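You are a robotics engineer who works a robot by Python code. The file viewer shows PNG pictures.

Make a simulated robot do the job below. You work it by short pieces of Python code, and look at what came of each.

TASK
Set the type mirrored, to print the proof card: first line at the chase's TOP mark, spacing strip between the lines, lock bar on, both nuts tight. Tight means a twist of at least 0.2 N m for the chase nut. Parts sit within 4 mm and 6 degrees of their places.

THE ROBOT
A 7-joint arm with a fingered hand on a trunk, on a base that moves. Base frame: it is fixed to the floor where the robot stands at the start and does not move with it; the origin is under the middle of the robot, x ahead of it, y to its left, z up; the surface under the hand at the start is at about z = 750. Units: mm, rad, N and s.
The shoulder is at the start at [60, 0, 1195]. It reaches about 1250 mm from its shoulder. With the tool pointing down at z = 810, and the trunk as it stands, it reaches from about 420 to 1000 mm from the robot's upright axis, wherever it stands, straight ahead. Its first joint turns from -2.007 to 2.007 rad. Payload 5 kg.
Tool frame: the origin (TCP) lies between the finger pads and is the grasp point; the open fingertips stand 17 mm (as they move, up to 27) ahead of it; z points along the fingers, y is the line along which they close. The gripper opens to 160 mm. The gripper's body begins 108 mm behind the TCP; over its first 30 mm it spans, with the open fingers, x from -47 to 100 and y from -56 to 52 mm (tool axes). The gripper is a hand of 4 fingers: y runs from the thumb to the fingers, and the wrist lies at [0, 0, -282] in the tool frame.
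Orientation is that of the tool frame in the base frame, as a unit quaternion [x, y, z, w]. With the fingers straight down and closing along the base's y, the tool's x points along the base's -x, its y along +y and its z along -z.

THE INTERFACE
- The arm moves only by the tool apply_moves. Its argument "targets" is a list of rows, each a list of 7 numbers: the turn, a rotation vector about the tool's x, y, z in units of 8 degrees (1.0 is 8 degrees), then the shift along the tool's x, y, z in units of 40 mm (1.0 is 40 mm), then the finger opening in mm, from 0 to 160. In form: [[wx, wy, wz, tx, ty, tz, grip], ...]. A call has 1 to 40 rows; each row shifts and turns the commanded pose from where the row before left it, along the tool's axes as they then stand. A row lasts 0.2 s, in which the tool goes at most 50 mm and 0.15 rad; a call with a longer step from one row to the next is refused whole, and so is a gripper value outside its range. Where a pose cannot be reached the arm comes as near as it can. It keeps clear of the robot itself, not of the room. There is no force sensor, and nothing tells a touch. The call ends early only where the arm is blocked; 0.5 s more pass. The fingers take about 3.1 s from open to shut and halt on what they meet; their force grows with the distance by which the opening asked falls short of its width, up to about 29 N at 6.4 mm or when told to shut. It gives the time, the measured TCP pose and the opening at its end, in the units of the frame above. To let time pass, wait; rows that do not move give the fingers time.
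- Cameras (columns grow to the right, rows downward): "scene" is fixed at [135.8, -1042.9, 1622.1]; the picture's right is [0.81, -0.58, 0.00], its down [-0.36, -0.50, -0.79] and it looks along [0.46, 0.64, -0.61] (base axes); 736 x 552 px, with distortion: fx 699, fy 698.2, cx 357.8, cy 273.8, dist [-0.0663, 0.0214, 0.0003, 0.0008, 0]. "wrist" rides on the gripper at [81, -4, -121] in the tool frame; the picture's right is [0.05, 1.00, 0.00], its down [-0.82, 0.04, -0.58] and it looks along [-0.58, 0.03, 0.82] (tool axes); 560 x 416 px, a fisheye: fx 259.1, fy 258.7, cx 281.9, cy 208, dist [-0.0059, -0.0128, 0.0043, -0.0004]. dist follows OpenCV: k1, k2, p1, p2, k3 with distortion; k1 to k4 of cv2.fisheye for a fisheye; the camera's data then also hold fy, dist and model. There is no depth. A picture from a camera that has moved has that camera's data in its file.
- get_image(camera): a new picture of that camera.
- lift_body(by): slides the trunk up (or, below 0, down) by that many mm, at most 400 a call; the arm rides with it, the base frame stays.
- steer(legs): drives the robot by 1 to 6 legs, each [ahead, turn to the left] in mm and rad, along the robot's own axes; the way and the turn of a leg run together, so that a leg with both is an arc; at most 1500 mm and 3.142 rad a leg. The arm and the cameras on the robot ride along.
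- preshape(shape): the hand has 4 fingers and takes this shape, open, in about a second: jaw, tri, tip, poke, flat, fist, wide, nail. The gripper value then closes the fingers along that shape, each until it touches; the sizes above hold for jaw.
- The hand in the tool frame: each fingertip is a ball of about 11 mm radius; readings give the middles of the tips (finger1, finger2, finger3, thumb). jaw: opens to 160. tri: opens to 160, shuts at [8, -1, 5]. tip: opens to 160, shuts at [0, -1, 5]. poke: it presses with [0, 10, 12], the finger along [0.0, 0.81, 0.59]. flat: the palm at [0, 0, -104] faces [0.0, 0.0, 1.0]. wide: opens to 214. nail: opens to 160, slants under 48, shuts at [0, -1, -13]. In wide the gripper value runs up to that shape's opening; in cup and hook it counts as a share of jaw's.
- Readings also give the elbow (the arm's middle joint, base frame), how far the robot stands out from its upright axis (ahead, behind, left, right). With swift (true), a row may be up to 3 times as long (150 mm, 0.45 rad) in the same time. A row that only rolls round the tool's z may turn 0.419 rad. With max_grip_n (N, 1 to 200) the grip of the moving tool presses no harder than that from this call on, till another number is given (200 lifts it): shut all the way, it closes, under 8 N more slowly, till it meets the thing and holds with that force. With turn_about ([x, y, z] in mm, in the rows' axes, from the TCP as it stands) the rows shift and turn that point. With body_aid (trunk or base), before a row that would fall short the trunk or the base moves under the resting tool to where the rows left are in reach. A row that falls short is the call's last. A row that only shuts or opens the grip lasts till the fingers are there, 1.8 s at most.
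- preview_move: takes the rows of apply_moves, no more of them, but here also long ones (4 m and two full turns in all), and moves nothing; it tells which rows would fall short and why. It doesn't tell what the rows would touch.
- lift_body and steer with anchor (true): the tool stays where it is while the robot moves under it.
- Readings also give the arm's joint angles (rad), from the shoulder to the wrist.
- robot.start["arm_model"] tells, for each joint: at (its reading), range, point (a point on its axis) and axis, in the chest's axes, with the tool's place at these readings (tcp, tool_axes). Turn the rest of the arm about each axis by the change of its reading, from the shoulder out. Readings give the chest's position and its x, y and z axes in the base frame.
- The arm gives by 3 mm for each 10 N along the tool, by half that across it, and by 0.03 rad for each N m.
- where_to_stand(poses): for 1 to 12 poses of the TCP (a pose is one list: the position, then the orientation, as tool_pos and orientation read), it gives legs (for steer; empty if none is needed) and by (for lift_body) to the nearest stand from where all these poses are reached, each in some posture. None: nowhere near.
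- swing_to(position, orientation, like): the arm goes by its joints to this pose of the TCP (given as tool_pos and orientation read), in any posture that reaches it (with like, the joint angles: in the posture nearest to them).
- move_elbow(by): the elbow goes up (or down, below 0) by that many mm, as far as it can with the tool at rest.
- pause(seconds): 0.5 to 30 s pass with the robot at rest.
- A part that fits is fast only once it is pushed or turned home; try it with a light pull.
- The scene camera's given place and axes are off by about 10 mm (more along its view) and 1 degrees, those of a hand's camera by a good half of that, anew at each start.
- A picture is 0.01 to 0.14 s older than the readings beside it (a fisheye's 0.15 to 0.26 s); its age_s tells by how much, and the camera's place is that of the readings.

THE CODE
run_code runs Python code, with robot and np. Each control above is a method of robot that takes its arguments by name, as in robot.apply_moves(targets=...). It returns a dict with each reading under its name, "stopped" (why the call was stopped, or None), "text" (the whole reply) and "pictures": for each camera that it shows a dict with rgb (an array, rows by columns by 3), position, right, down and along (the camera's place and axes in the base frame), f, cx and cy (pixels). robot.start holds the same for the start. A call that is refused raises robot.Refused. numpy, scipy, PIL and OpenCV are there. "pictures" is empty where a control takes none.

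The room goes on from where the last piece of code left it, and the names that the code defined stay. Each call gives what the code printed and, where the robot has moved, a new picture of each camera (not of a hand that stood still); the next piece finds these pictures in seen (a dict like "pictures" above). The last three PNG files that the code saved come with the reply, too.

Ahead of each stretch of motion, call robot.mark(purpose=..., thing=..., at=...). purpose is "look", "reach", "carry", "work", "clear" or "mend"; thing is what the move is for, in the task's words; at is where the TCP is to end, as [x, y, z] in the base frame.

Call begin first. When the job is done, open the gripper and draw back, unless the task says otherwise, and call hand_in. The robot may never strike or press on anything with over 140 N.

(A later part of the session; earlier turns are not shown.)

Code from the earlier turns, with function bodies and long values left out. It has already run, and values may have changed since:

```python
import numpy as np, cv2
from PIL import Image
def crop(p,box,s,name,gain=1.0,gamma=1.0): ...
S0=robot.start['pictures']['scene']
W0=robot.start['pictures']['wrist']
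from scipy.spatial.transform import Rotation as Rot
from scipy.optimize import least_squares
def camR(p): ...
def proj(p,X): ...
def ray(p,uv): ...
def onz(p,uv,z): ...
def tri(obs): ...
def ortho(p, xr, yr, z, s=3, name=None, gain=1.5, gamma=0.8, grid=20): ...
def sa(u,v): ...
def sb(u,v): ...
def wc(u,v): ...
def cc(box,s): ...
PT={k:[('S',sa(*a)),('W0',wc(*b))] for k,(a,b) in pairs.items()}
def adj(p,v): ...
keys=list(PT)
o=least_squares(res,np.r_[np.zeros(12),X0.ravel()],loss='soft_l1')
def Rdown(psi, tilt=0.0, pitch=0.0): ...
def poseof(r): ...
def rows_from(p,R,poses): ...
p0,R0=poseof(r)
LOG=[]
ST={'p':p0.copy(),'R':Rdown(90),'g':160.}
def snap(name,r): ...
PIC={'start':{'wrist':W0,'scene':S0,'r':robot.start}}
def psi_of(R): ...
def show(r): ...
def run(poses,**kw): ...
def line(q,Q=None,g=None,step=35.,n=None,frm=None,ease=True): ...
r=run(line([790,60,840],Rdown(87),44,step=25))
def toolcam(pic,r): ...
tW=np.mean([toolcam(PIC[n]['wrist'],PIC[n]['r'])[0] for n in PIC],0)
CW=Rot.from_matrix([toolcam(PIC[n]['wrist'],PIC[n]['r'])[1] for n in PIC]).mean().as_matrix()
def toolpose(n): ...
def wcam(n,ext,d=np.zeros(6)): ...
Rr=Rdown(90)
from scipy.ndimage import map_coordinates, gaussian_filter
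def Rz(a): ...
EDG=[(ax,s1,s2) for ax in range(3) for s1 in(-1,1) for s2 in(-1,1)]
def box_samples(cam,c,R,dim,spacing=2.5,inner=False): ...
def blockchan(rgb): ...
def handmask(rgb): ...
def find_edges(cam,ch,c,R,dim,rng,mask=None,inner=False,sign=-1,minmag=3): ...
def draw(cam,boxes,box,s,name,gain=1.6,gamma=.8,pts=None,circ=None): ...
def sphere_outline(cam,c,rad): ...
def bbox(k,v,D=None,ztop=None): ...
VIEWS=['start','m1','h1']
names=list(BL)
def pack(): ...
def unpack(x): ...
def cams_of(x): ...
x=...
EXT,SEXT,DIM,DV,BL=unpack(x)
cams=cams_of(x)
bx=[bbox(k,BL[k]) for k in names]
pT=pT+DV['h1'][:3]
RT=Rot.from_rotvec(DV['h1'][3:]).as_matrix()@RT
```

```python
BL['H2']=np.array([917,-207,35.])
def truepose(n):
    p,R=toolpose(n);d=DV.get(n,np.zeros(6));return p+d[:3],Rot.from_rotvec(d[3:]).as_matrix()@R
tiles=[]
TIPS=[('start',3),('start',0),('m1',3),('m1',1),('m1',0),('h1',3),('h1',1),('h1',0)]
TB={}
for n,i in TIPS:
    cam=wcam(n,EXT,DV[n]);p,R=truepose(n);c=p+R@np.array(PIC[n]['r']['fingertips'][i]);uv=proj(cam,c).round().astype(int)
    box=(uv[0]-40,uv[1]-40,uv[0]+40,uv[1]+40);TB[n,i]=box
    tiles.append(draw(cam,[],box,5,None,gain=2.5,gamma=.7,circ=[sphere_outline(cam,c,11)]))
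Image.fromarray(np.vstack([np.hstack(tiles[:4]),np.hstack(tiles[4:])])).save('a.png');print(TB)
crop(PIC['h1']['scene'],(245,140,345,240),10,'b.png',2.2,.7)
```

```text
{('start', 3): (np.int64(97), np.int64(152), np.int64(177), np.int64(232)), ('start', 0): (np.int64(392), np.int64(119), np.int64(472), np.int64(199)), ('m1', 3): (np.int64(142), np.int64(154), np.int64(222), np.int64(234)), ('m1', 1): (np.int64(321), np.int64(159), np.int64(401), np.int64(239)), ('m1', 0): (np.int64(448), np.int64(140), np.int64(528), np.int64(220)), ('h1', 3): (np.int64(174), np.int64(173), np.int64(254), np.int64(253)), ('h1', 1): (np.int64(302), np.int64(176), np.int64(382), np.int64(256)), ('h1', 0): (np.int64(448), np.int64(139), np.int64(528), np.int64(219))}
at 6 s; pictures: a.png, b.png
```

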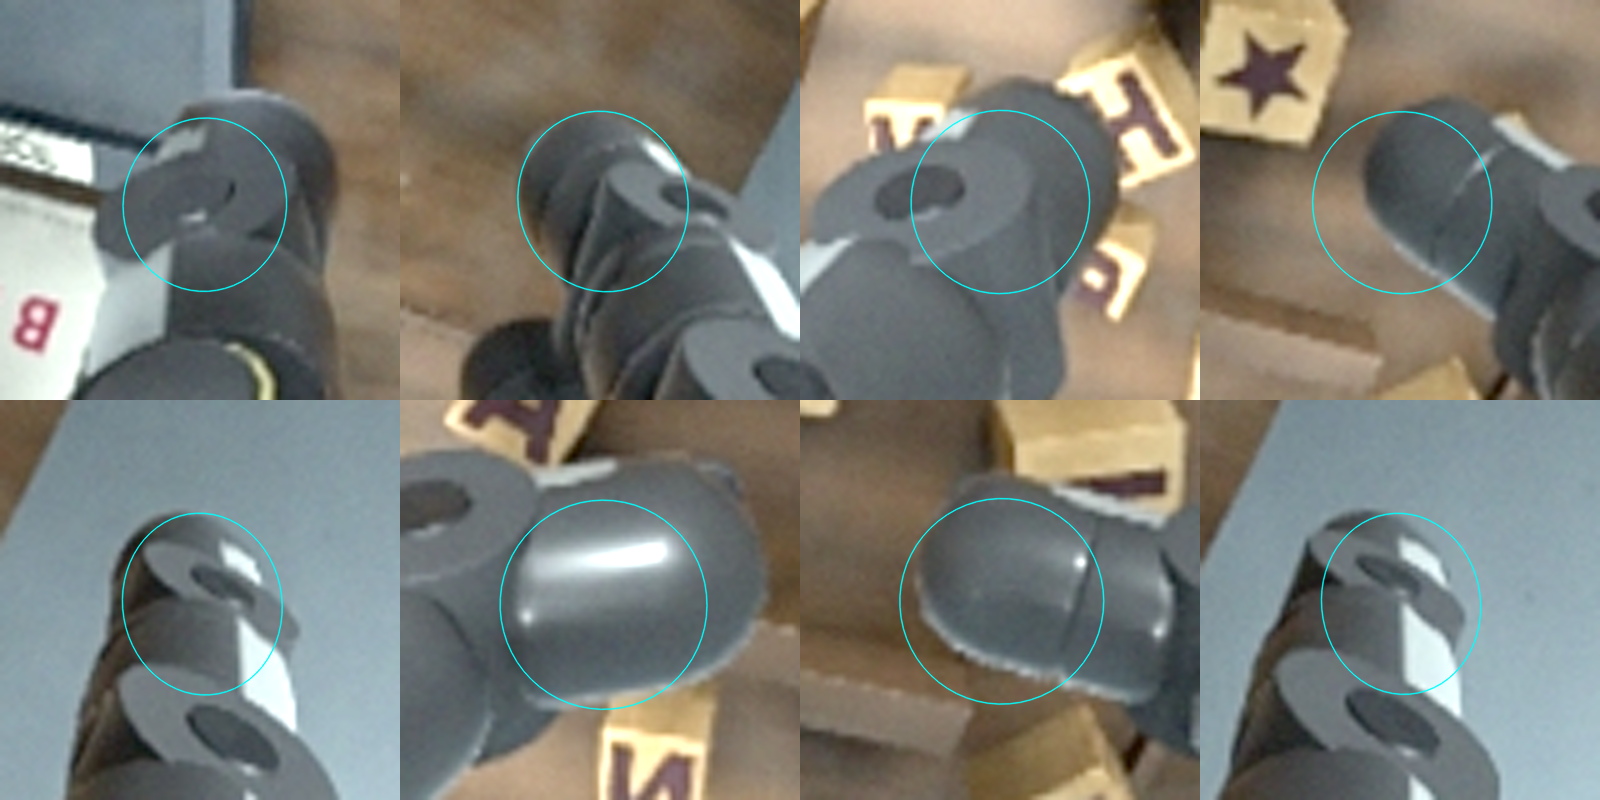

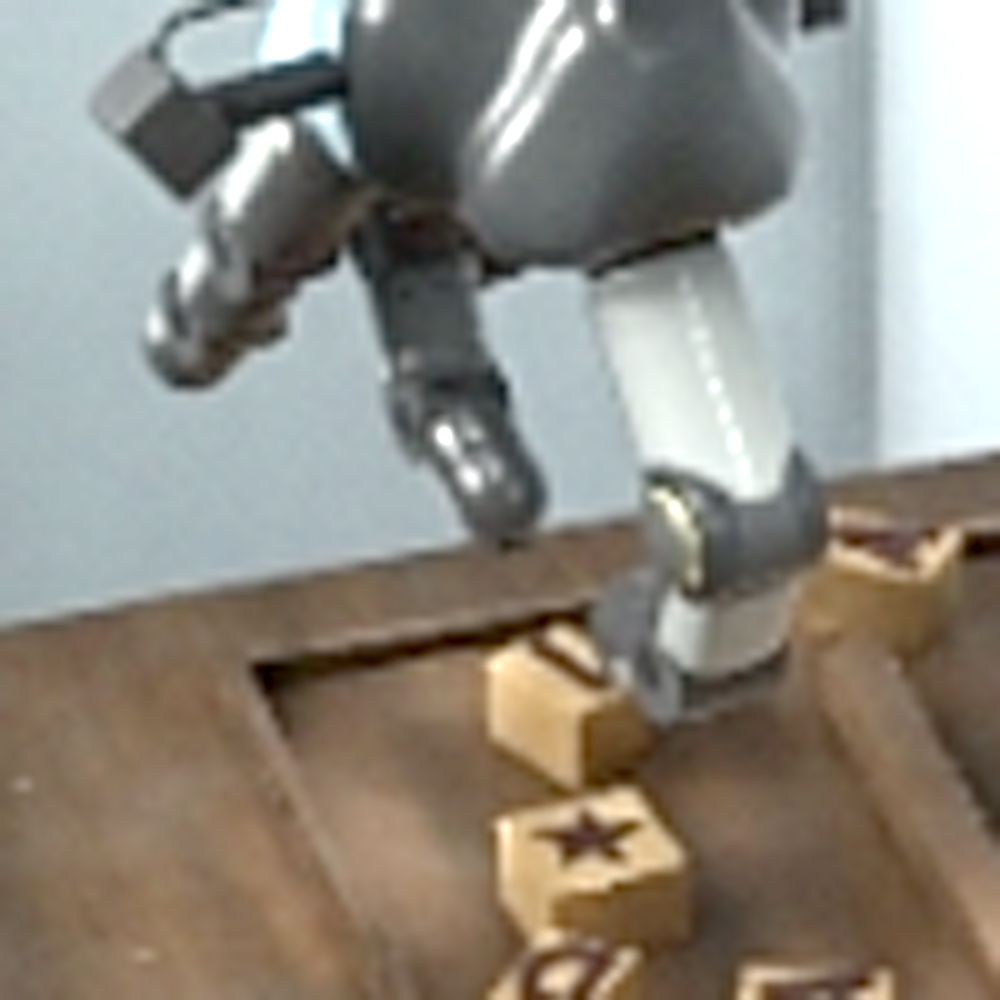

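```python
cams=cams_of(pack())
ZF=DIM[4]-DIM[3]
h4=cc((30,60),4);m25=cc((0,0),2.5)
def T3(**kw): 
    X,e=tri([(cams[c],uv) for c,uv in kw.items()]);return X.round(1),np.abs(e).max()
print('floor',ZF)
print('hole1',T3(S=sa(640,186),start=wc(929,860),h1=h4(1018,889),m1=m25(788,664)))
print('hole2',T3(S=sa(617,117),start=wc(1036,898),h1=h4(1164,926),m1=m25(855,685)))
print('nut1',T3(S=sa(860,636),start=wc(143,611),h1=h4(173,623)))
print('nut2',T3(S=sa(817,311),start=wc(637,862),h1=h4(693,888),m1=m25(622,666)))
print('bar c',T3(S=sa(685,201),h1=h4(961,906)),T3(S=sa(604,209),h1=h4(1000,848)),T3(S=sa(573,101),h1=h4(1222,911)),T3(S=sa(649,95),h1=h4(1177,959)))
print('strip',T3(S=sa(540,432),m1=m25(591,500)),T3(S=sa(574,426),m1=m25(584,518)))
for k in keys:
    if k[:2] in('ch','la','st','ca','pa','tr'): 
        d=dict(PT[k]);print(k,T3(S=d['S'],start=d['W0']))
crop(PIC['m1']['wrist'],(0,95,90,200),10,'a.png',2.4,.8)
crop(PIC['m1']['wrist'],(220,180,380,300),8,'b.png',2.4,.8)
```

```text
floor 746.5480457383806
hole1 (array([961.7,  59.8, 760.9]), np.float64(0.4))
hole2 (array([984.5, 107.3, 760.4]), np.float64(0.2))
nut1 (array([ 859.2, -209.6,  759.6]), np.float64(0.5))
nut2 (array([967. , -45.6, 759. ]), np.float64(0.5))
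bar c (array([970.3,  41.6, 760.9]), np.float64(0.4)) (array([941.4,  54.3, 760.9]), np.float64(0.7)) (array([975.6, 125. , 761.8]), np.float64(0.1)) (array([1004.7,  113.7,  760.5]), np.float64(0.0))
strip (array([838.9, -52.2, 759.1]), np.float64(0.7)) (array([850.1, -56.9, 759.9]), np.float64(0.5))
star1 (array([753. , -66.1, 768.3]), np.float64(0.0))
star2 (array([796.1,  65.4, 768.4]), np.float64(0.0))
trayc1 (array([ 681.3, -185.3,  751.3]), np.float64(0.5))
trayc2 (array([ 939.4, -251.4,  751.1]), np.float64(0.1))
trayc3 (array([1036.5,  133.3,  750.8]), np.float64(0.5))
strip (array([842.2, -57.4, 762.7]), np.float64(0.5))
ch_BL (array([ 694.7, -310.5,  757.6]), np.float64(0.1))
ch_BR (array([ 640.4, -529.2,  759.4]), np.float64(0.1))
ch_BRi (array([ 651.9, -531.4,  758.7]), np.float64(0.0))
ch_TRi (array([ 729.9, -551.8,  759.5]), np.float64(0.3))
ch_TR (array([ 749.5, -558. ,  758.7]), np.float64(0.6))
ch_BLi (array([ 704.9, -324.9,  758.3]), np.float64(0.1))
lab1 (array([ 769.9, -396.3,  759.8]), np.float64(0.6))
lab2 (array([ 786.4, -400.4,  760.5]), np.float64(0.2))
lab3 (array([ 769. , -469.2,  759.7]), np.float64(0.1))
lab4 (array([ 752.9, -465.7,  759.6]), np.float64(0.2))
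studB (array([ 670.4, -516.2,  773.9]), np.float64(0.3))
studT (array([ 720.6, -528.3,  774.3]), np.float64(0.5))
cardTL (array([ 896.5, -421.7,  874.8]), np.float64(0.2))
cardTR (array([ 836.7, -653.5,  876.1]), np.float64(0.2))
cardBR (array([ 757.1, -635.4,  742.9]), np.float64(0.3))
stamp (array([ 653.1, -293.1,  784. ]), np.float64(0.1))
pap1 (array([ 628. , -171. ,  738.6]), np.float64(0.4))
pap2 (array([ 587.9, -378.8,  741.9]), np.float64(0.6))
at 6 s; pictures: a.png, b.png
```

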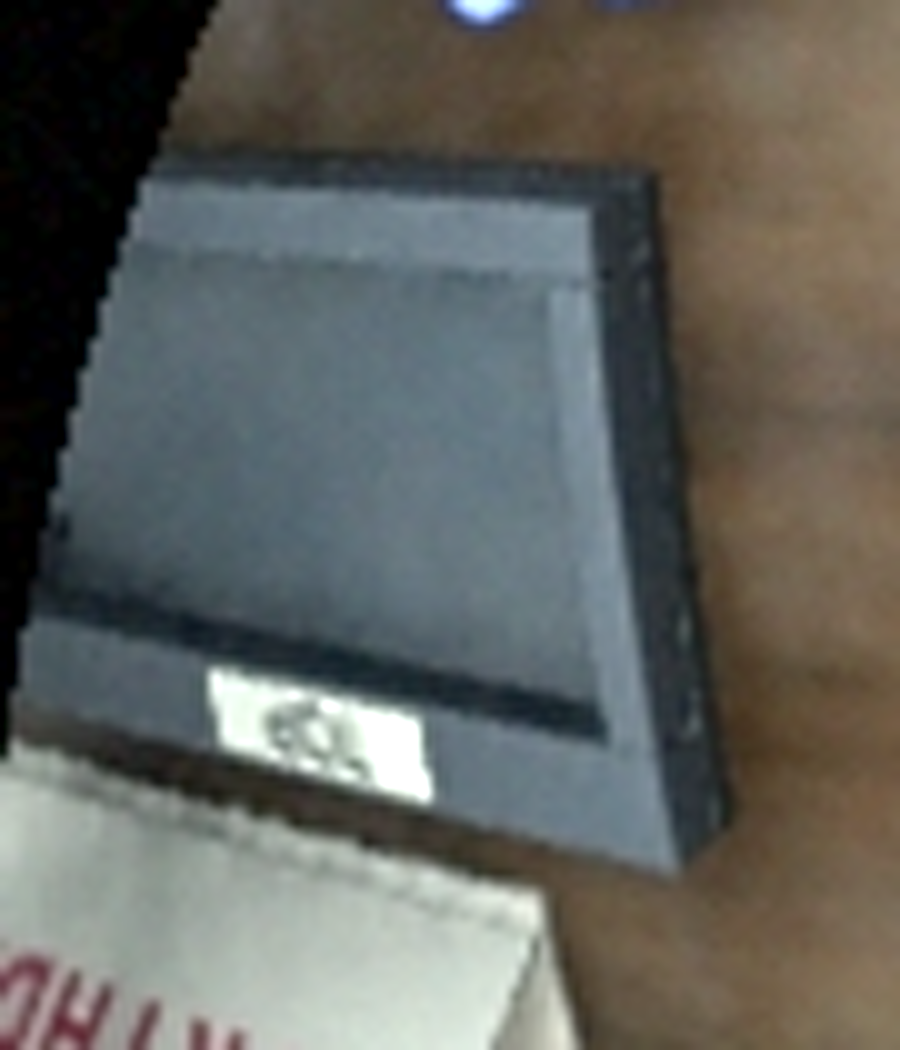

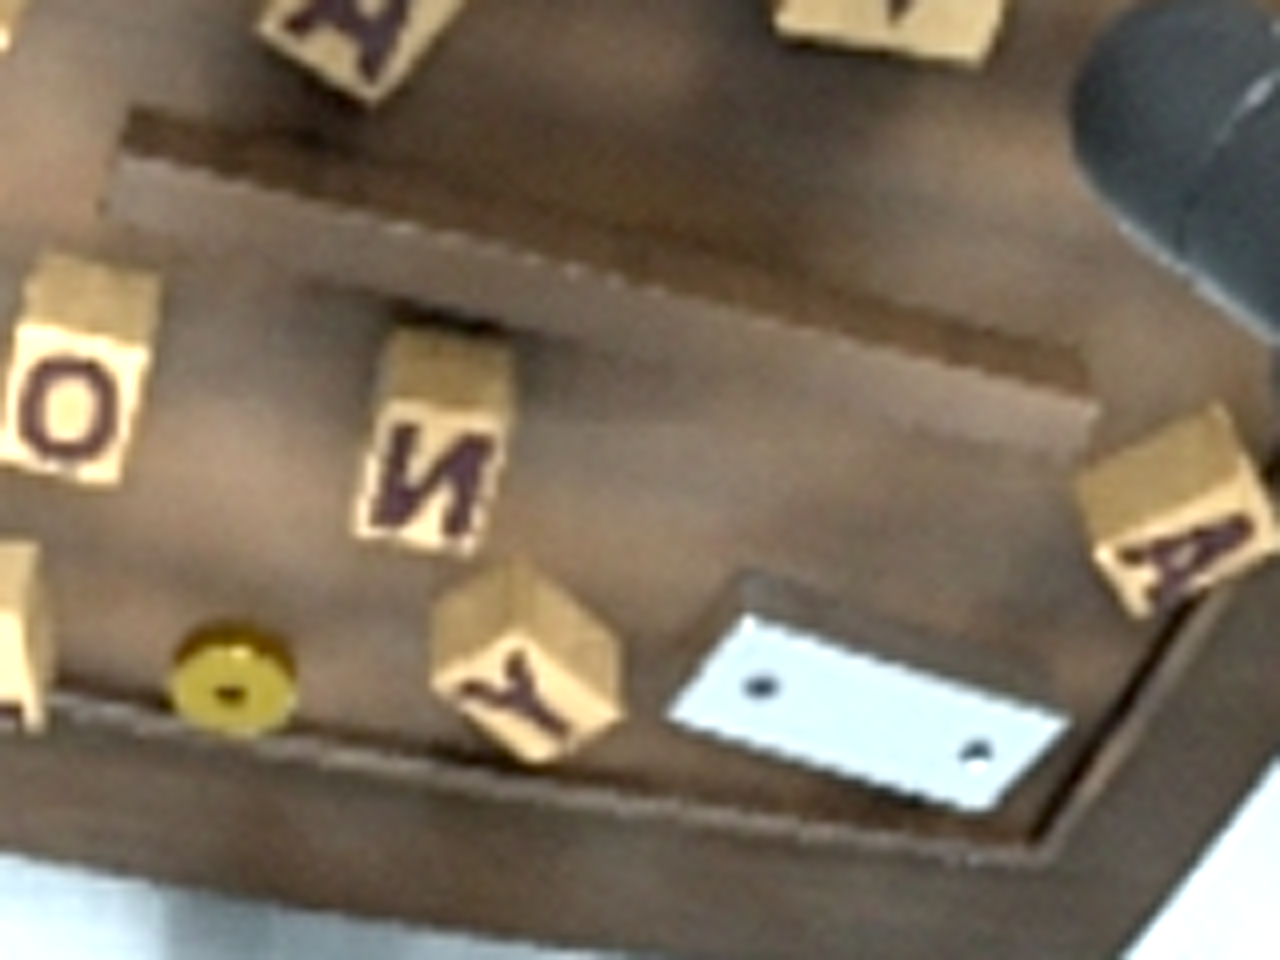

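```python
def tipsdraw(n,cam,box,s,tips=None,rad=11):
    p,R=truepose(n);tips=PIC[n]['r']['fingertips'] if tips is None else tips
    return draw(cam,[],box,s,None,gain=2.5,gamma=.7,circ=[sphere_outline(cam,p+R@np.array(t),rad) for t in tips])
Image.fromarray(tipsdraw('start',adj(PIC['start']['scene'],SEXT),(205,115,315,220),11)).save('a.png')
Image.fromarray(tipsdraw('h1',adj(PIC['h1']['scene'],SEXT),(245,140,345,230),11)).save('b.png')
Image.fromarray(tipsdraw('start',cams['start'],(370,120,500,260),8)).save('c.png')
```

```text
at 6 s; pictures: a.png, b.png, c.png
```

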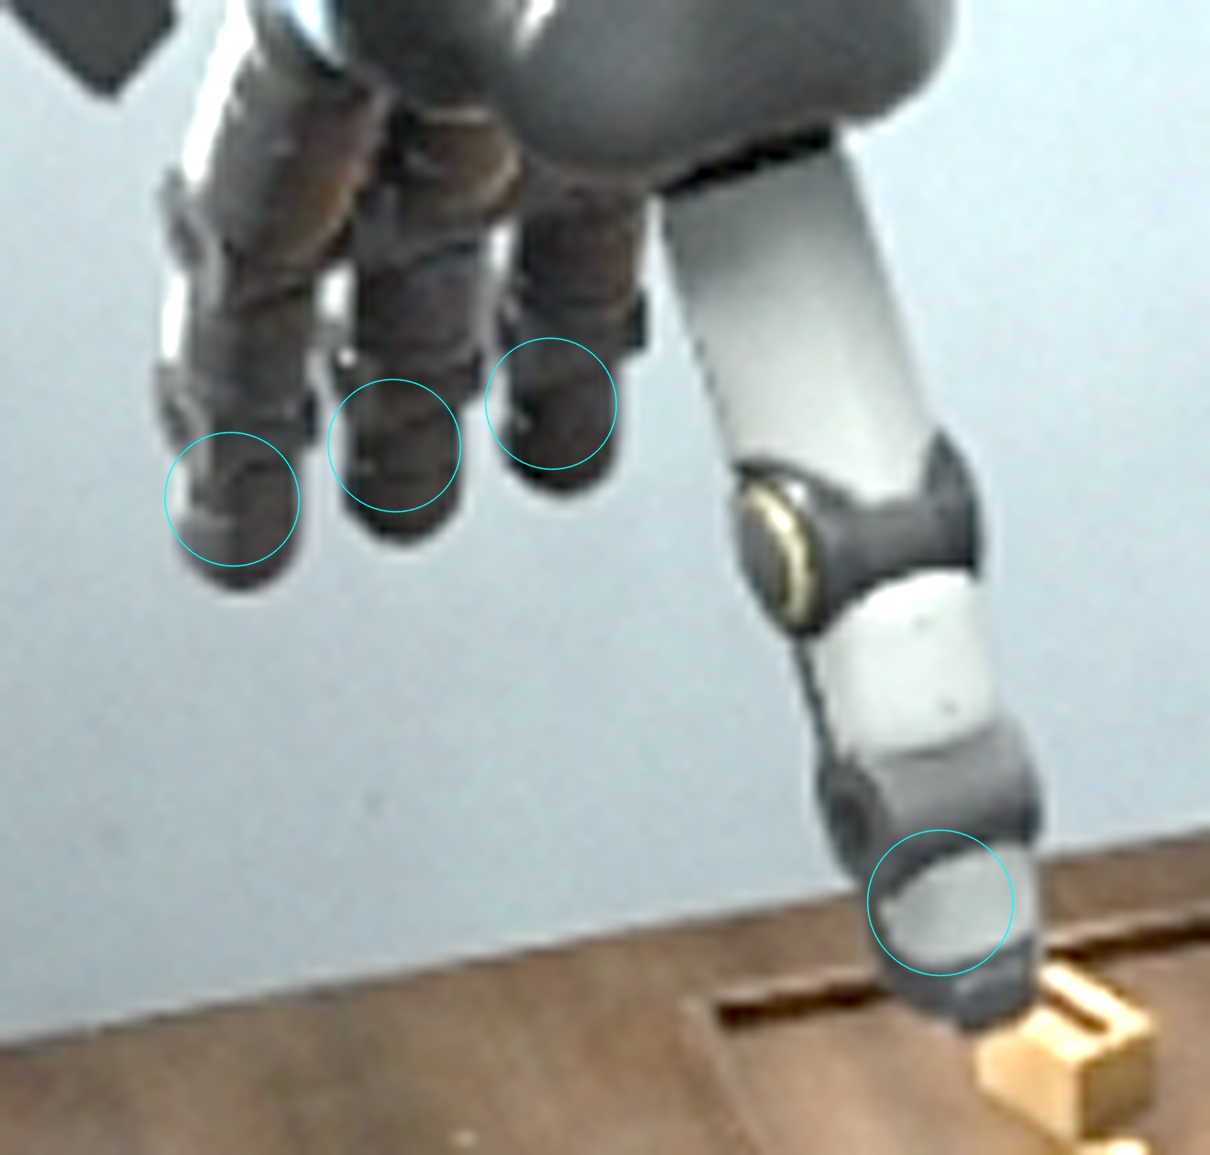

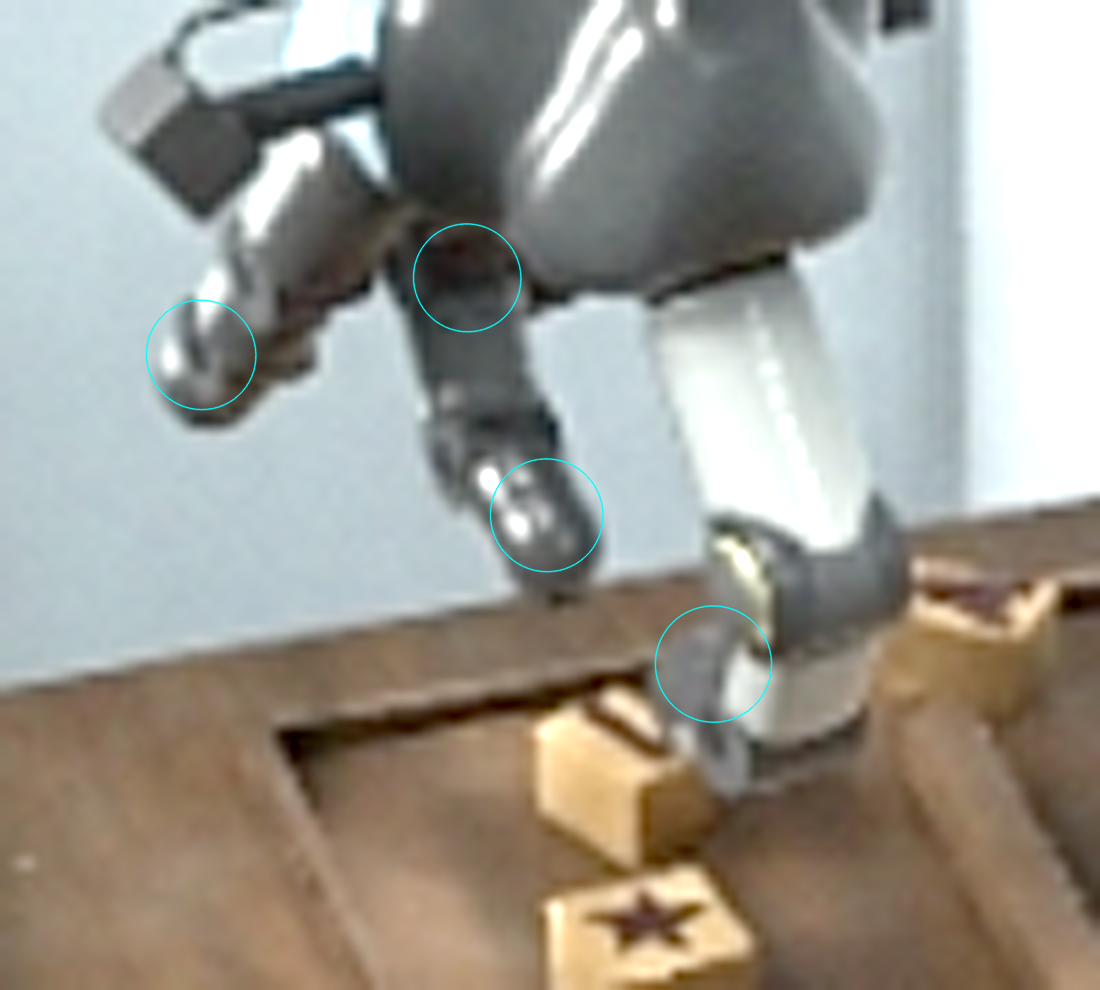

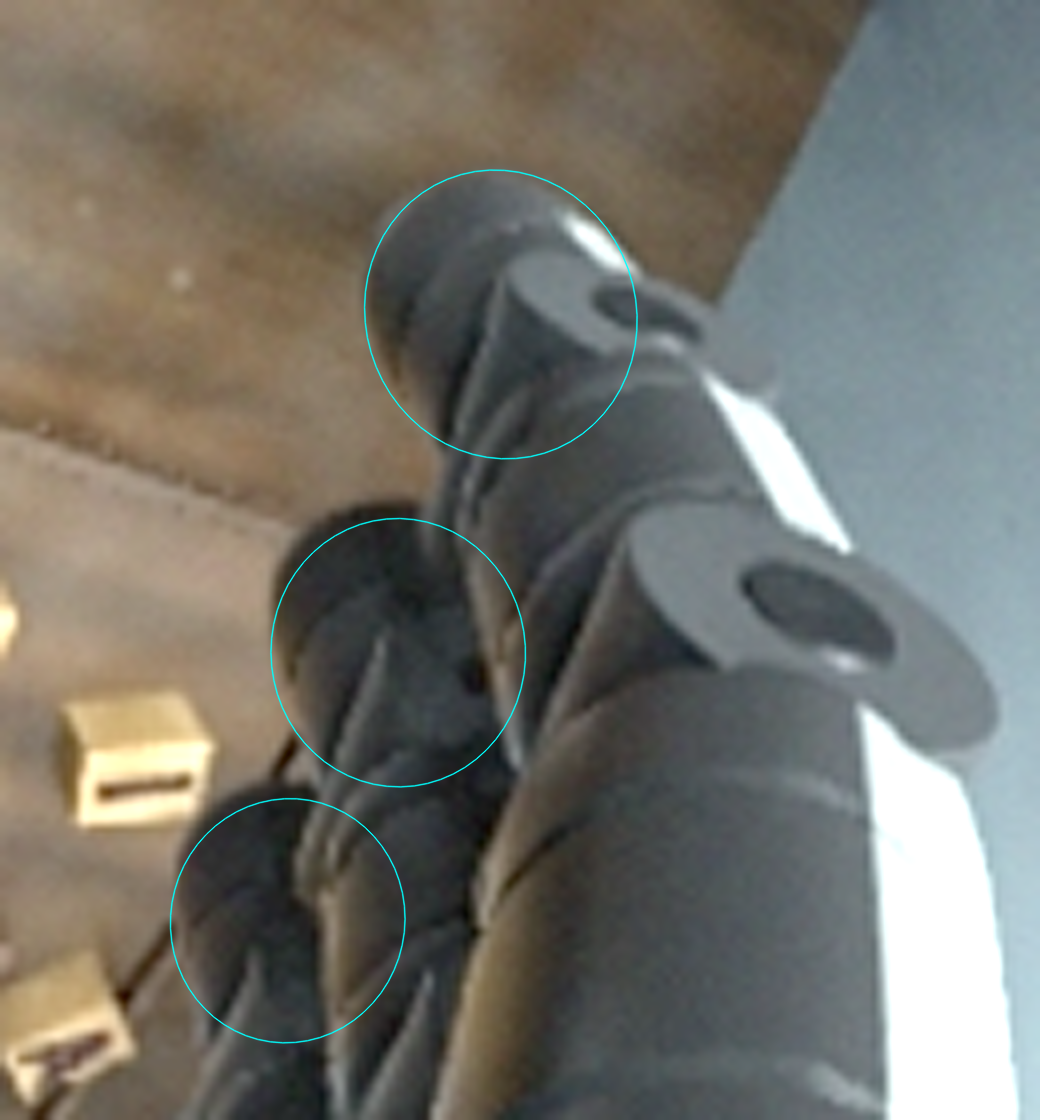

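```python
c8=cc((370,120),8);s11=cc((205,115),11);t0=cc((97,152),5);t5=cc((174,173),5);t6=cc((302,176),5)
TO=[('start','w',0,[c8(*q) for q in[(372,290),(385,230),(430,190),(490,174),(540,195)]]),
('start','w',1,[c8(*q) for q in[(272,610),(290,550),(340,510),(400,500)]]),
('start','w',2,[c8(*q) for q in[(177,890),(195,830),(240,793),(280,782)]]),
('start','w',3,[t0(*q) for q in[(250,89),(300,105),(328,140),(336,175)]]),
('h1','w',3,[t5(u-400,v-400) for u,v in[(767,575),(752,515),(750,635),(705,672)]]),
('h1','w',1,[t6(u-800,v-400) for u,v in[(919,575),(935,525),(930,620),(965,650)]]),
('start','s',0,[s11(*q) for q in[(182,545),(205,580),(243,592),(283,575),(302,530)]]),
('start','s',1,[s11(*q) for q in[(345,495),(365,530),(403,546),(445,525),(463,480)]]),
('start','s',2,[s11(*q) for q in[(503,440),(525,480),(563,494),(605,470),(620,430)]]),
('start','s',3,[s11(*q) for q in[(875,965),(910,1005),(965,1022),(1020,1000),(1040,950)]])]
def tres(v,pr=False):
    r=[]
    for n,c,i,uv in TO:
        cam=wcam(n,EXT,DV[n]) if c=='w' else adj(S0,SEXT);p,R=truepose(n)
        C=p+R@(np.array(PIC[n]['r']['fingertips'][i])-v[:3])-cam['position'];d=ray(cam,uv)
        e=np.linalg.norm(np.cross(d,C),axis=1)-(v[4] if i==3 else v[3]);r.append(e*(1 if c=='w' else .6))
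        if pr: print(n,c,i,e.round(1))
    return np.concatenate(r)
ot=least_squares(tres,[0,0,0,10.5,12.5]);print(ot.x.round(2));tres(ot.x,True);
```

```text
[ 2.27 -2.77 -7.77  9.98 13.01]
start w 0 [-1.2 -0.7 -0.5  0.3  0.3]
start w 1 [-0.2  0.3  0.5  0.9]
start w 2 [-0.3 -0.5 -0.7 -0.4]
start w 3 [-0.  -0.3 -0.7 -1.1]
h1 w 3 [ 0.7  1.   0.3 -0.7]
h1 w 1 [ 0.3  0.2  0.3 -0.2]
start s 0 [0.1 0.3 0.3 0.1 0.1]
start s 1 [0.1 1.  1.7 0.8 0.2]
start s 2 [-0.6 -0.4  0.1 -0.1  0.6]
start s 3 [-1.2 -0.9  0.7  2.1  1.6]
at 6 s; pictures: none, as the robot has not moved
```

```python
EXT=EXT.copy();SEXT=SEXT.copy();DIM=DIM.copy()
EPR=np.array([3.2,-1.6,-7.5]);dw=Rdown(88)@(EPR-EXT[:3]);EXT[:3]=EPR;SEXT[:3]+=dw;DIM[4]+=dw[2]
BL={k:np.array(v)+[dw[0],dw[1],0] for k,v in BL.items()}
GONE={}  # block -> index of first view without it in the tray
def BA(rngs=(2,1.5),verbose=True):
    global EXT,SEXT,DIM,DV,BL
    for n in VIEWS: DV.setdefault(n,np.zeros(6))
    x=pack();star=np.array([k[0]=='S' for k in names])
    for it,rng in enumerate(rngs):
        cams=cams_of(x);e,s,D,dv,bl=unpack(x);obs={}
        for n,cam in cams.items():
            ch=blockchan(cam['rgb']);m=handmask(cam['rgb']) if n!='S' else None;L=[]
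            for j,k in enumerate(names):
                if n!='S' and VIEWS.index(n)>=GONE.get(k,999): continue
                f=find_edges(cam,ch,*bbox(k,bl[k],D),rng,m)
                if f is not None and len(f[0])>5: L.append((np.full(len(f[0]),j),)+f[:3])
            obs[n]=[np.concatenate(a) for a in zip(*L)]
        def res(x):
            cams=cams_of(x);e,s,D,dv,bl=unpack(x);B=np.array([bl[k] for k in names]);r=[]
            for n,(j,U,uv,nn) in obs.items():
                l=U[:,0]*D[0];w=U[:,1]*np.where(star[j],D[2],D[1]);a=np.radians(B[j,2])
                X=np.c_[B[j,0]+l*np.cos(a)-w*np.sin(a),B[j,1]+l*np.sin(a)+w*np.cos(a),D[4]+(U[:,2]-.5)*D[3]]
                q=((proj(cams[n],X)-uv)*nn).sum(1)/.4
                r.append(np.sign(q)*np.sqrt(np.log1p(q*q)))
            r+=[(e[:3]-EPR)/1.2,e[3:]/.007,s[:3]/10,s[3:]/.015]+[np.r_[dv[n][:3]/.4,dv[n][3:]/.002] for n in VIEWS]
            return np.concatenate(r)
        oo=least_squares(res,x,x_scale='jac',max_nfev=10);x=oo.x
    EXT,SEXT,DIM,DV,BL=unpack(x)
    if verbose: print('cost',round(oo.cost),len(oo.fun),'EXT',EXT.round(4),'DIM',DIM.round(2))
np.set_printoptions(suppress=True,linewidth=170)
BA((3,2,1.5));print({k:v.round(1).tolist() for k,v in BL.items()})
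robot.mark(purpose='reach',thing='star type block',at=[794,64,778])
r=robot.preshape(shape='tip');ST['g']=160;print(r['fingertips'])
b=BL['S2'];Q=Rdown(b[2]+90,3)
r=run(line([b[0],b[1],812],Q,41,n=11));show(r);snap('h2',r)
print(toolpose('h2')[0]-ST['p'])
VIEWS.append('h2');BA((3,1.5));print(BL['S2'],DV['h2'])
cam=wcam('h2',EXT,DV['h2']);p,R=truepose('h2')
draw(cam,[bbox(k,BL[k]) for k in names],(170,100,400,300),6,'a.png',circ=[sphere_outline(cam,p+R@np.array(r['fingertips'][i]),a) for i,a in((1,10),(3,13))]);
```

```text
cost 266 1230 EXT [ 3.3076 -1.4478 -7.4211  0.0012 -0.0025  0.0069] DIM [ 31.67  21.91  32.64  21.11 774.99]
{'S2': [794.1, 64.7, -9.4], 'S1': [749.6, -68.3, 191.0], 'D': [760.2, 22.0, 214.2], 'A1': [801.9, -14.0, 144.0], 'H1': [800.7, -86.8, 23.4], 'B': [843.5, -106.8, 58.7], 'R': [809.9, -148.3, -3.4], 'P1': [778.1, -189.9, -30.1], 'P2': [713.7, -152.9, 47.6], 'Y1': [867.5, -167.4, 188.7], 'Y2': [955.9, 11.1, 221.1], 'O': [882.9, -68.9, -15.3], 'N': [898.0, -6.8, -12.4], 'T': [951.8, -97.0, -1.8], 'E': [923.2, -145.5, -14.5], 'H2': [917.3, -209.5, 26.1], 'I': [826.5, 128.3, 98.0], 'A2': [916.3, 135.3, 125.3]}
[[30.2, 121.8, -12.8], [0.2, 90.3, 6.9], [-30.5, 122.0, -13.6], [0.6, -88.9, 5.1]]
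t 9.2 pos [792.7  64.3 811.6] err [-1.4 -0.4 -0.4] rerr [-0.26 -0.2   0.2 ] psi 80.8 g 39.8 stop None 
 tips [[30.1, 119.9, -10.0], [0.0, 24.2, 4.4], [-30.1, 120.2, -10.2], [0.0, -35.2, 3.3]] q [0.133, 0.983, 0.295, 1.578, -0.346, 0.618, -1.093]
[-0.93978769 -0.75917557 -0.2067729 ]
cost 365 1697 EXT [ 2.9068 -1.9272 -7.5563  0.0022 -0.0056  0.0058] DIM [ 31.74  21.88  32.77  20.95 775.41]
[795.46252051  64.04726095  -9.24910974] [-0.55299562 -0.31619226 -0.07070861  0.00058272 -0.00123432  0.00043374]
at 9 s; pictures: scene, wrist, a.png
```

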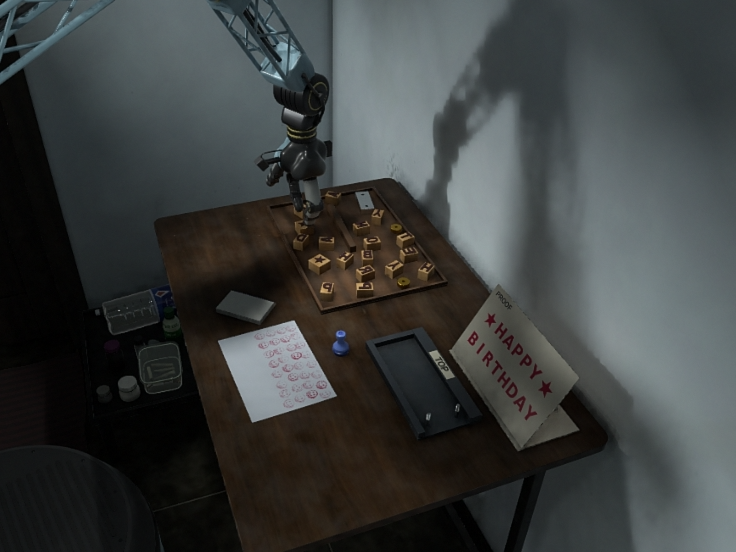

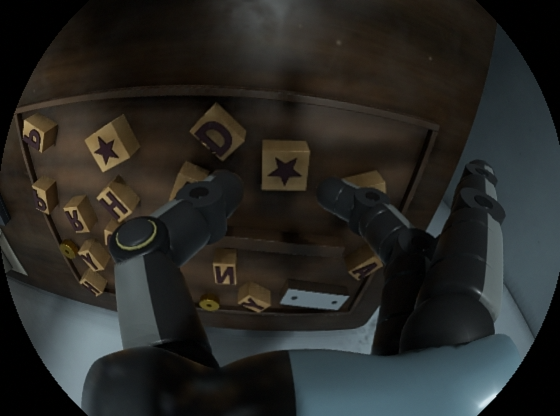

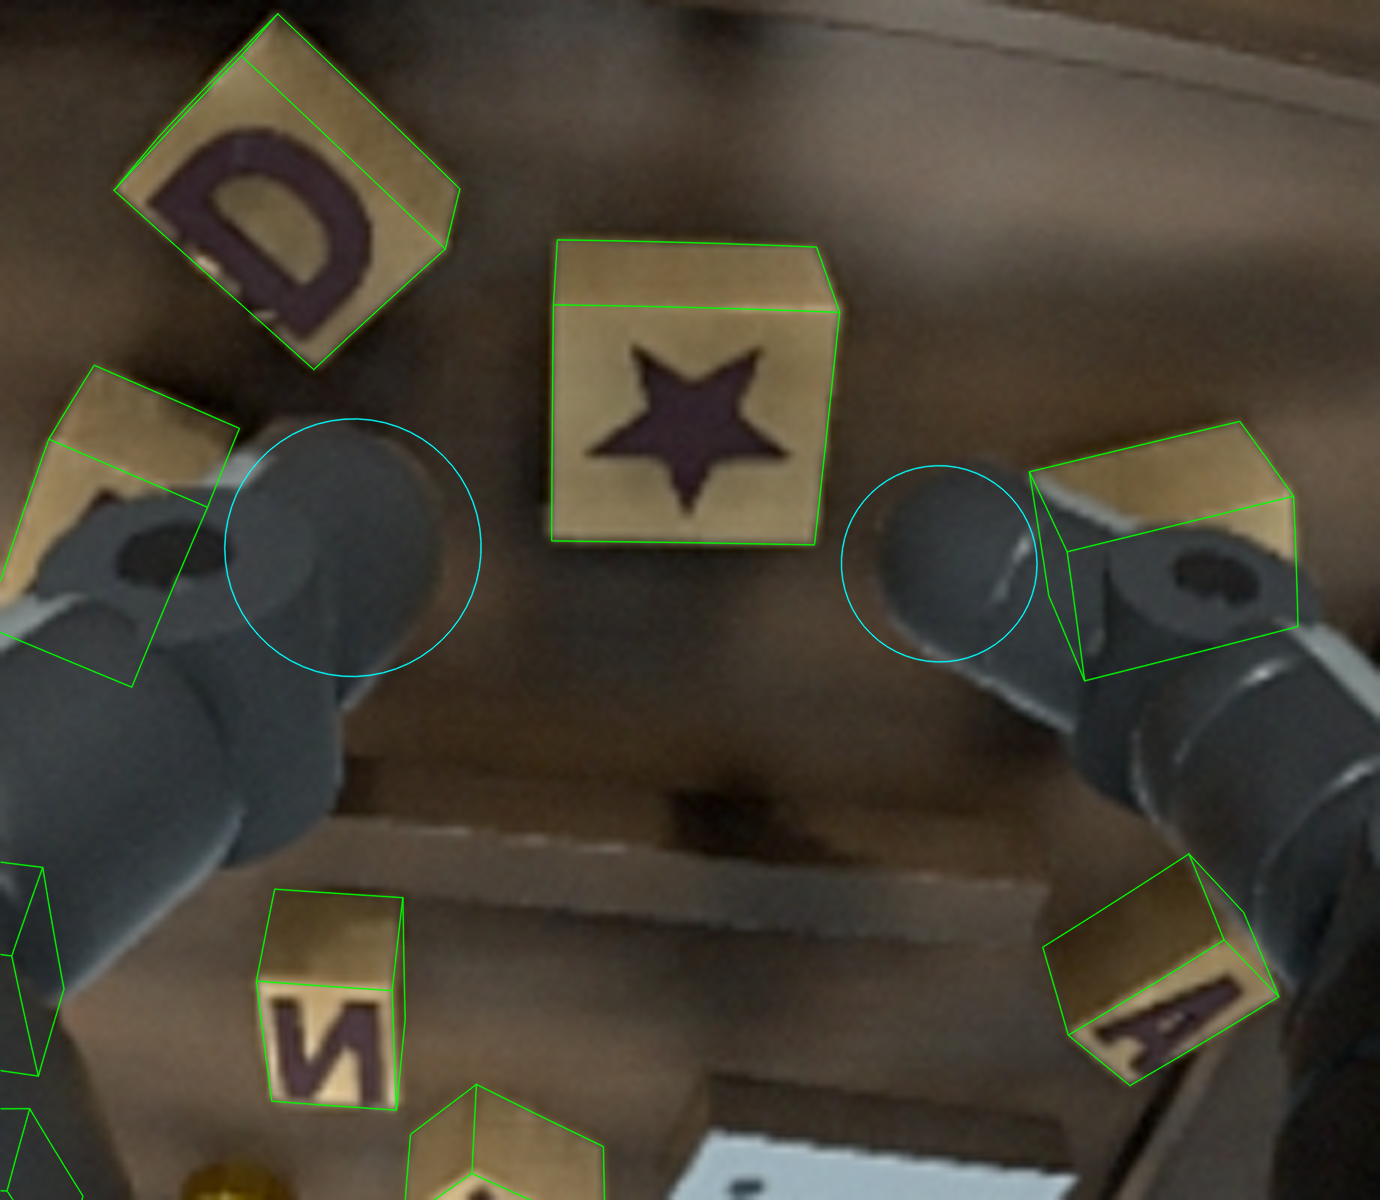

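```python
pw=robot.get_image(camera='wrist')['pictures']['wrist']
print(PIC['h2']['wrist']['age_s'],seen['wrist']['age_s'],pw['age_s'])
print(PIC['h2']['wrist']['position'],seen['wrist']['position'],pw['position'])
print(robot.preview_move(targets=[[0,0,0,0,0,0,41]])['text'])
print(np.array([p+R@np.array(t) for t in r['fingertips']]).round(1))
print(r['pictures'].keys())
ims=[draw(q,[],(190,130,380,240),7,None) for q in (PIC['h2']['wrist'],pw)]
Image.fromarray(np.vstack(ims)).save('a.png')
```

```text
0.185 0.185 0.185
[712.4  66.9 931.6] [712.4  66.9 931.6] [712.4  66.9 931.6]
every row is in reach
fingertips at the last pose, as now bent (base frame): [[783.0, 187.0, 828.0], [797.0, 89.0, 808.0], [842.0, 177.0, 828.0], [787.0, 30.0, 806.0]]
[[781.8 186.1 827.2]
 [796.5  87.6 808.5]
 [841.3 176.9 827.7]
 [787.1  29.  806.8]]
dict_keys([])
at 9 s; pictures: scene, wrist, a.png
```

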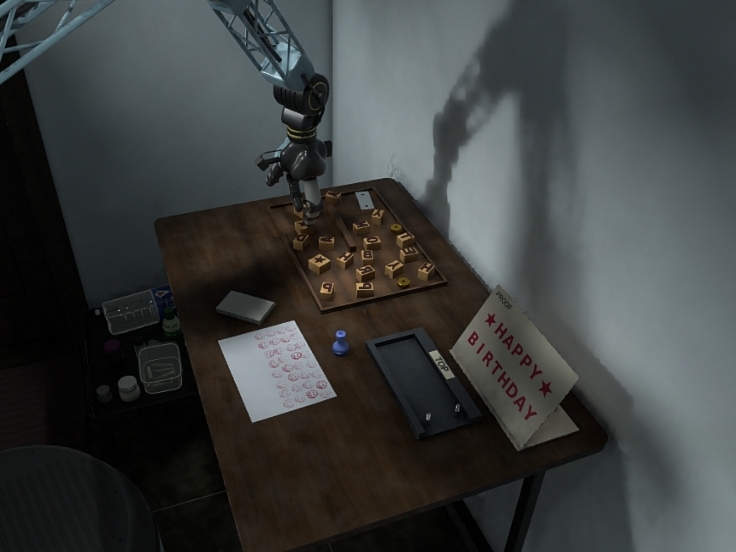

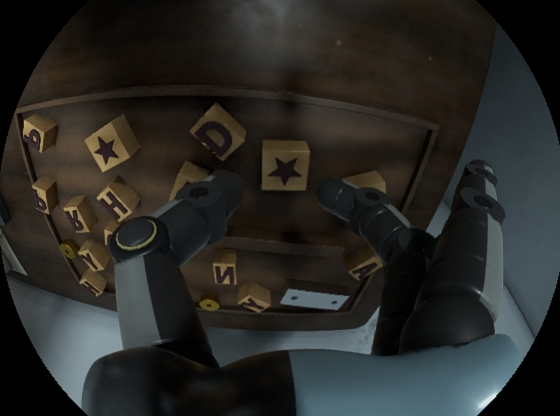

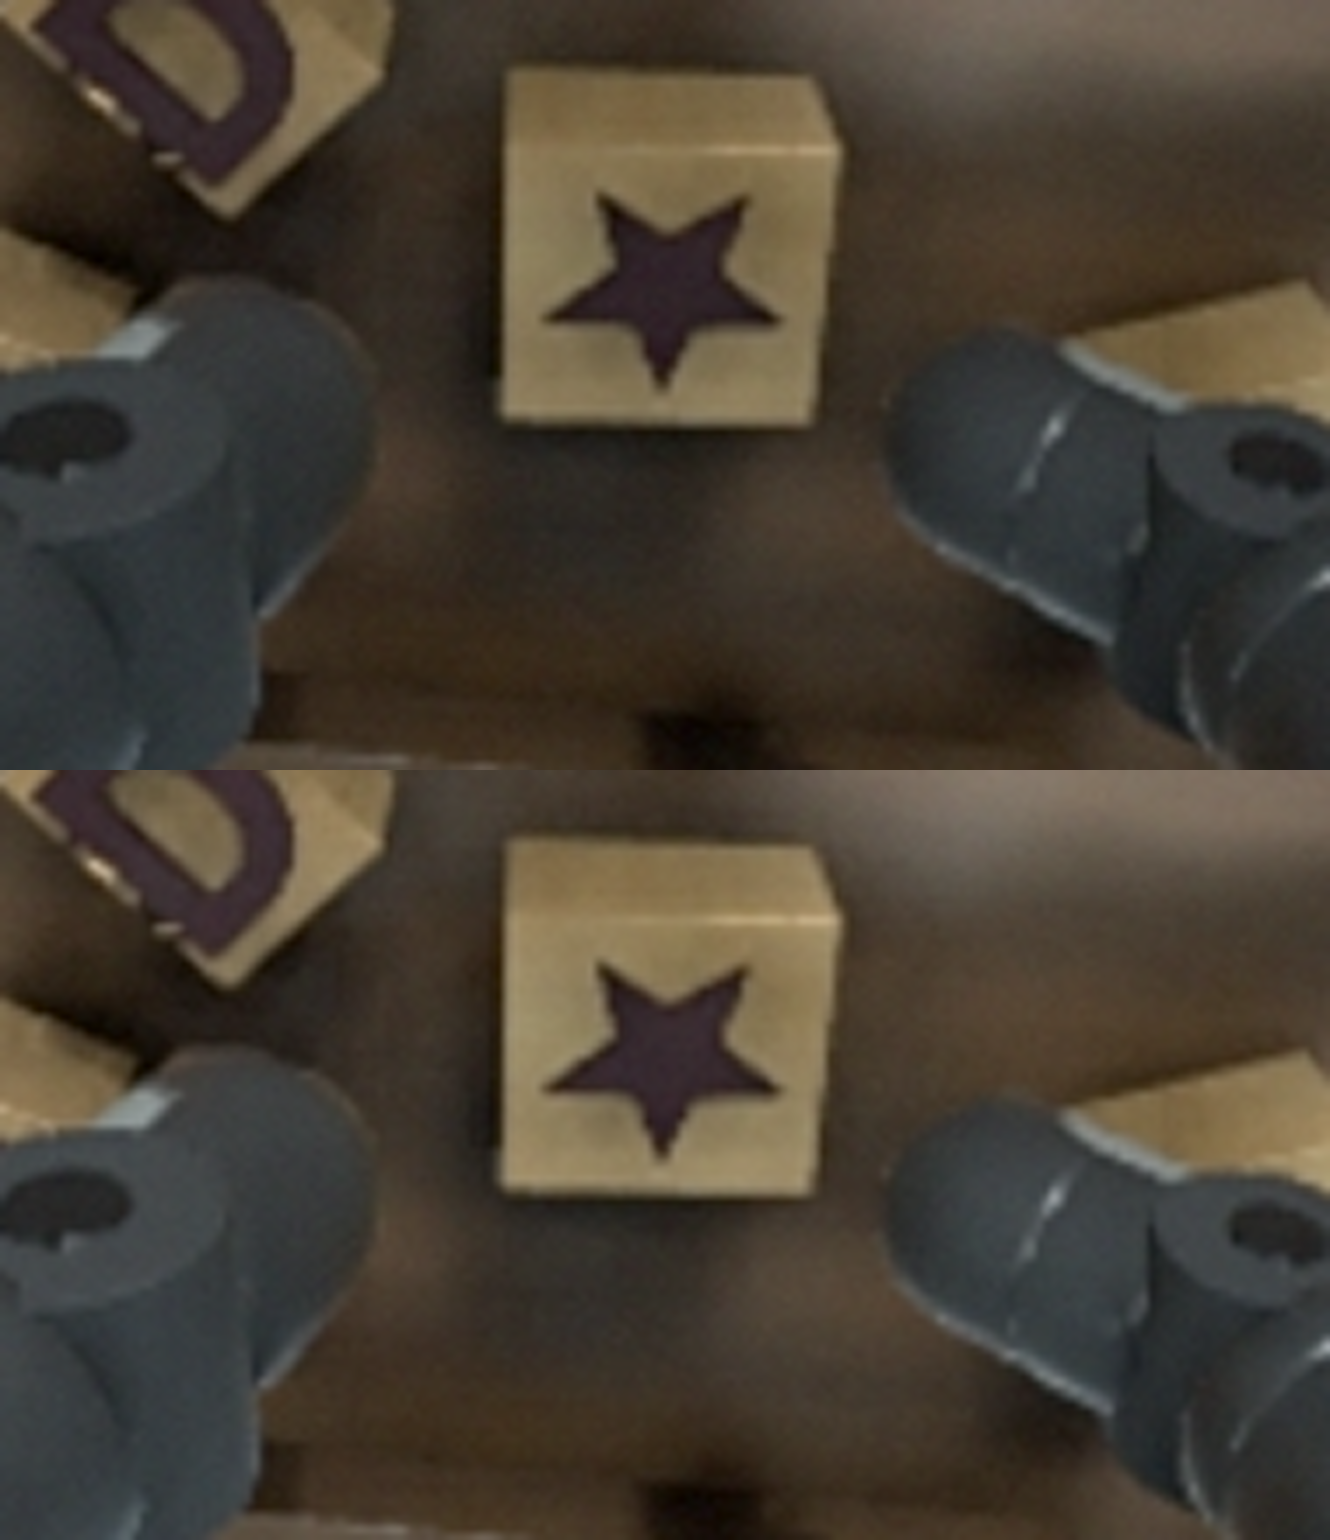

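```python
r=robot.pause(seconds=0.5);show(r);snap('h2',r);DV['h2']=np.zeros(6)
print(toolpose('h2')[0]-ST['p'])
BA((2,1.5));print(BL['S2'],DV['h2'])
cam=wcam('h2',EXT,DV['h2']);p,R=truepose('h2')
draw(cam,[bbox(k,BL[k]) for k in names],(170,100,400,300),6,'a.png',circ=[sphere_outline(cam,p+R@np.array(r['fingertips'][i]),a) for i,a in((1,10),(3,13))]);
```

```text
t 9.7 pos [792.6  64.4 811.7] err [-1.5 -0.3 -0.3] rerr [-0.26 -0.2   0.2 ] psi 80.8 g 41.1 stop None 
 tips [[30.0, 120.3, -11.0], [0.4, 31.2, 6.4], [-30.2, 120.2, -11.1], [0.0, -32.8, 3.4]] q [0.133, 0.983, 0.295, 1.578, -0.346, 0.618, -1.093]
[-0.93667747 -0.71408062 -0.10579945]
cost 363 1696 EXT [ 2.9285 -1.9317 -7.5549  0.0021 -0.0052  0.0058] DIM [ 31.75  21.93  32.76  20.93 775.31]
[795.35954796  64.05021622  -9.32226632] [-0.56611805 -0.28891619 -0.04585911  0.00076442 -0.00134411  0.0005782 ]
at 10 s; pictures: scene, wrist, a.png
```

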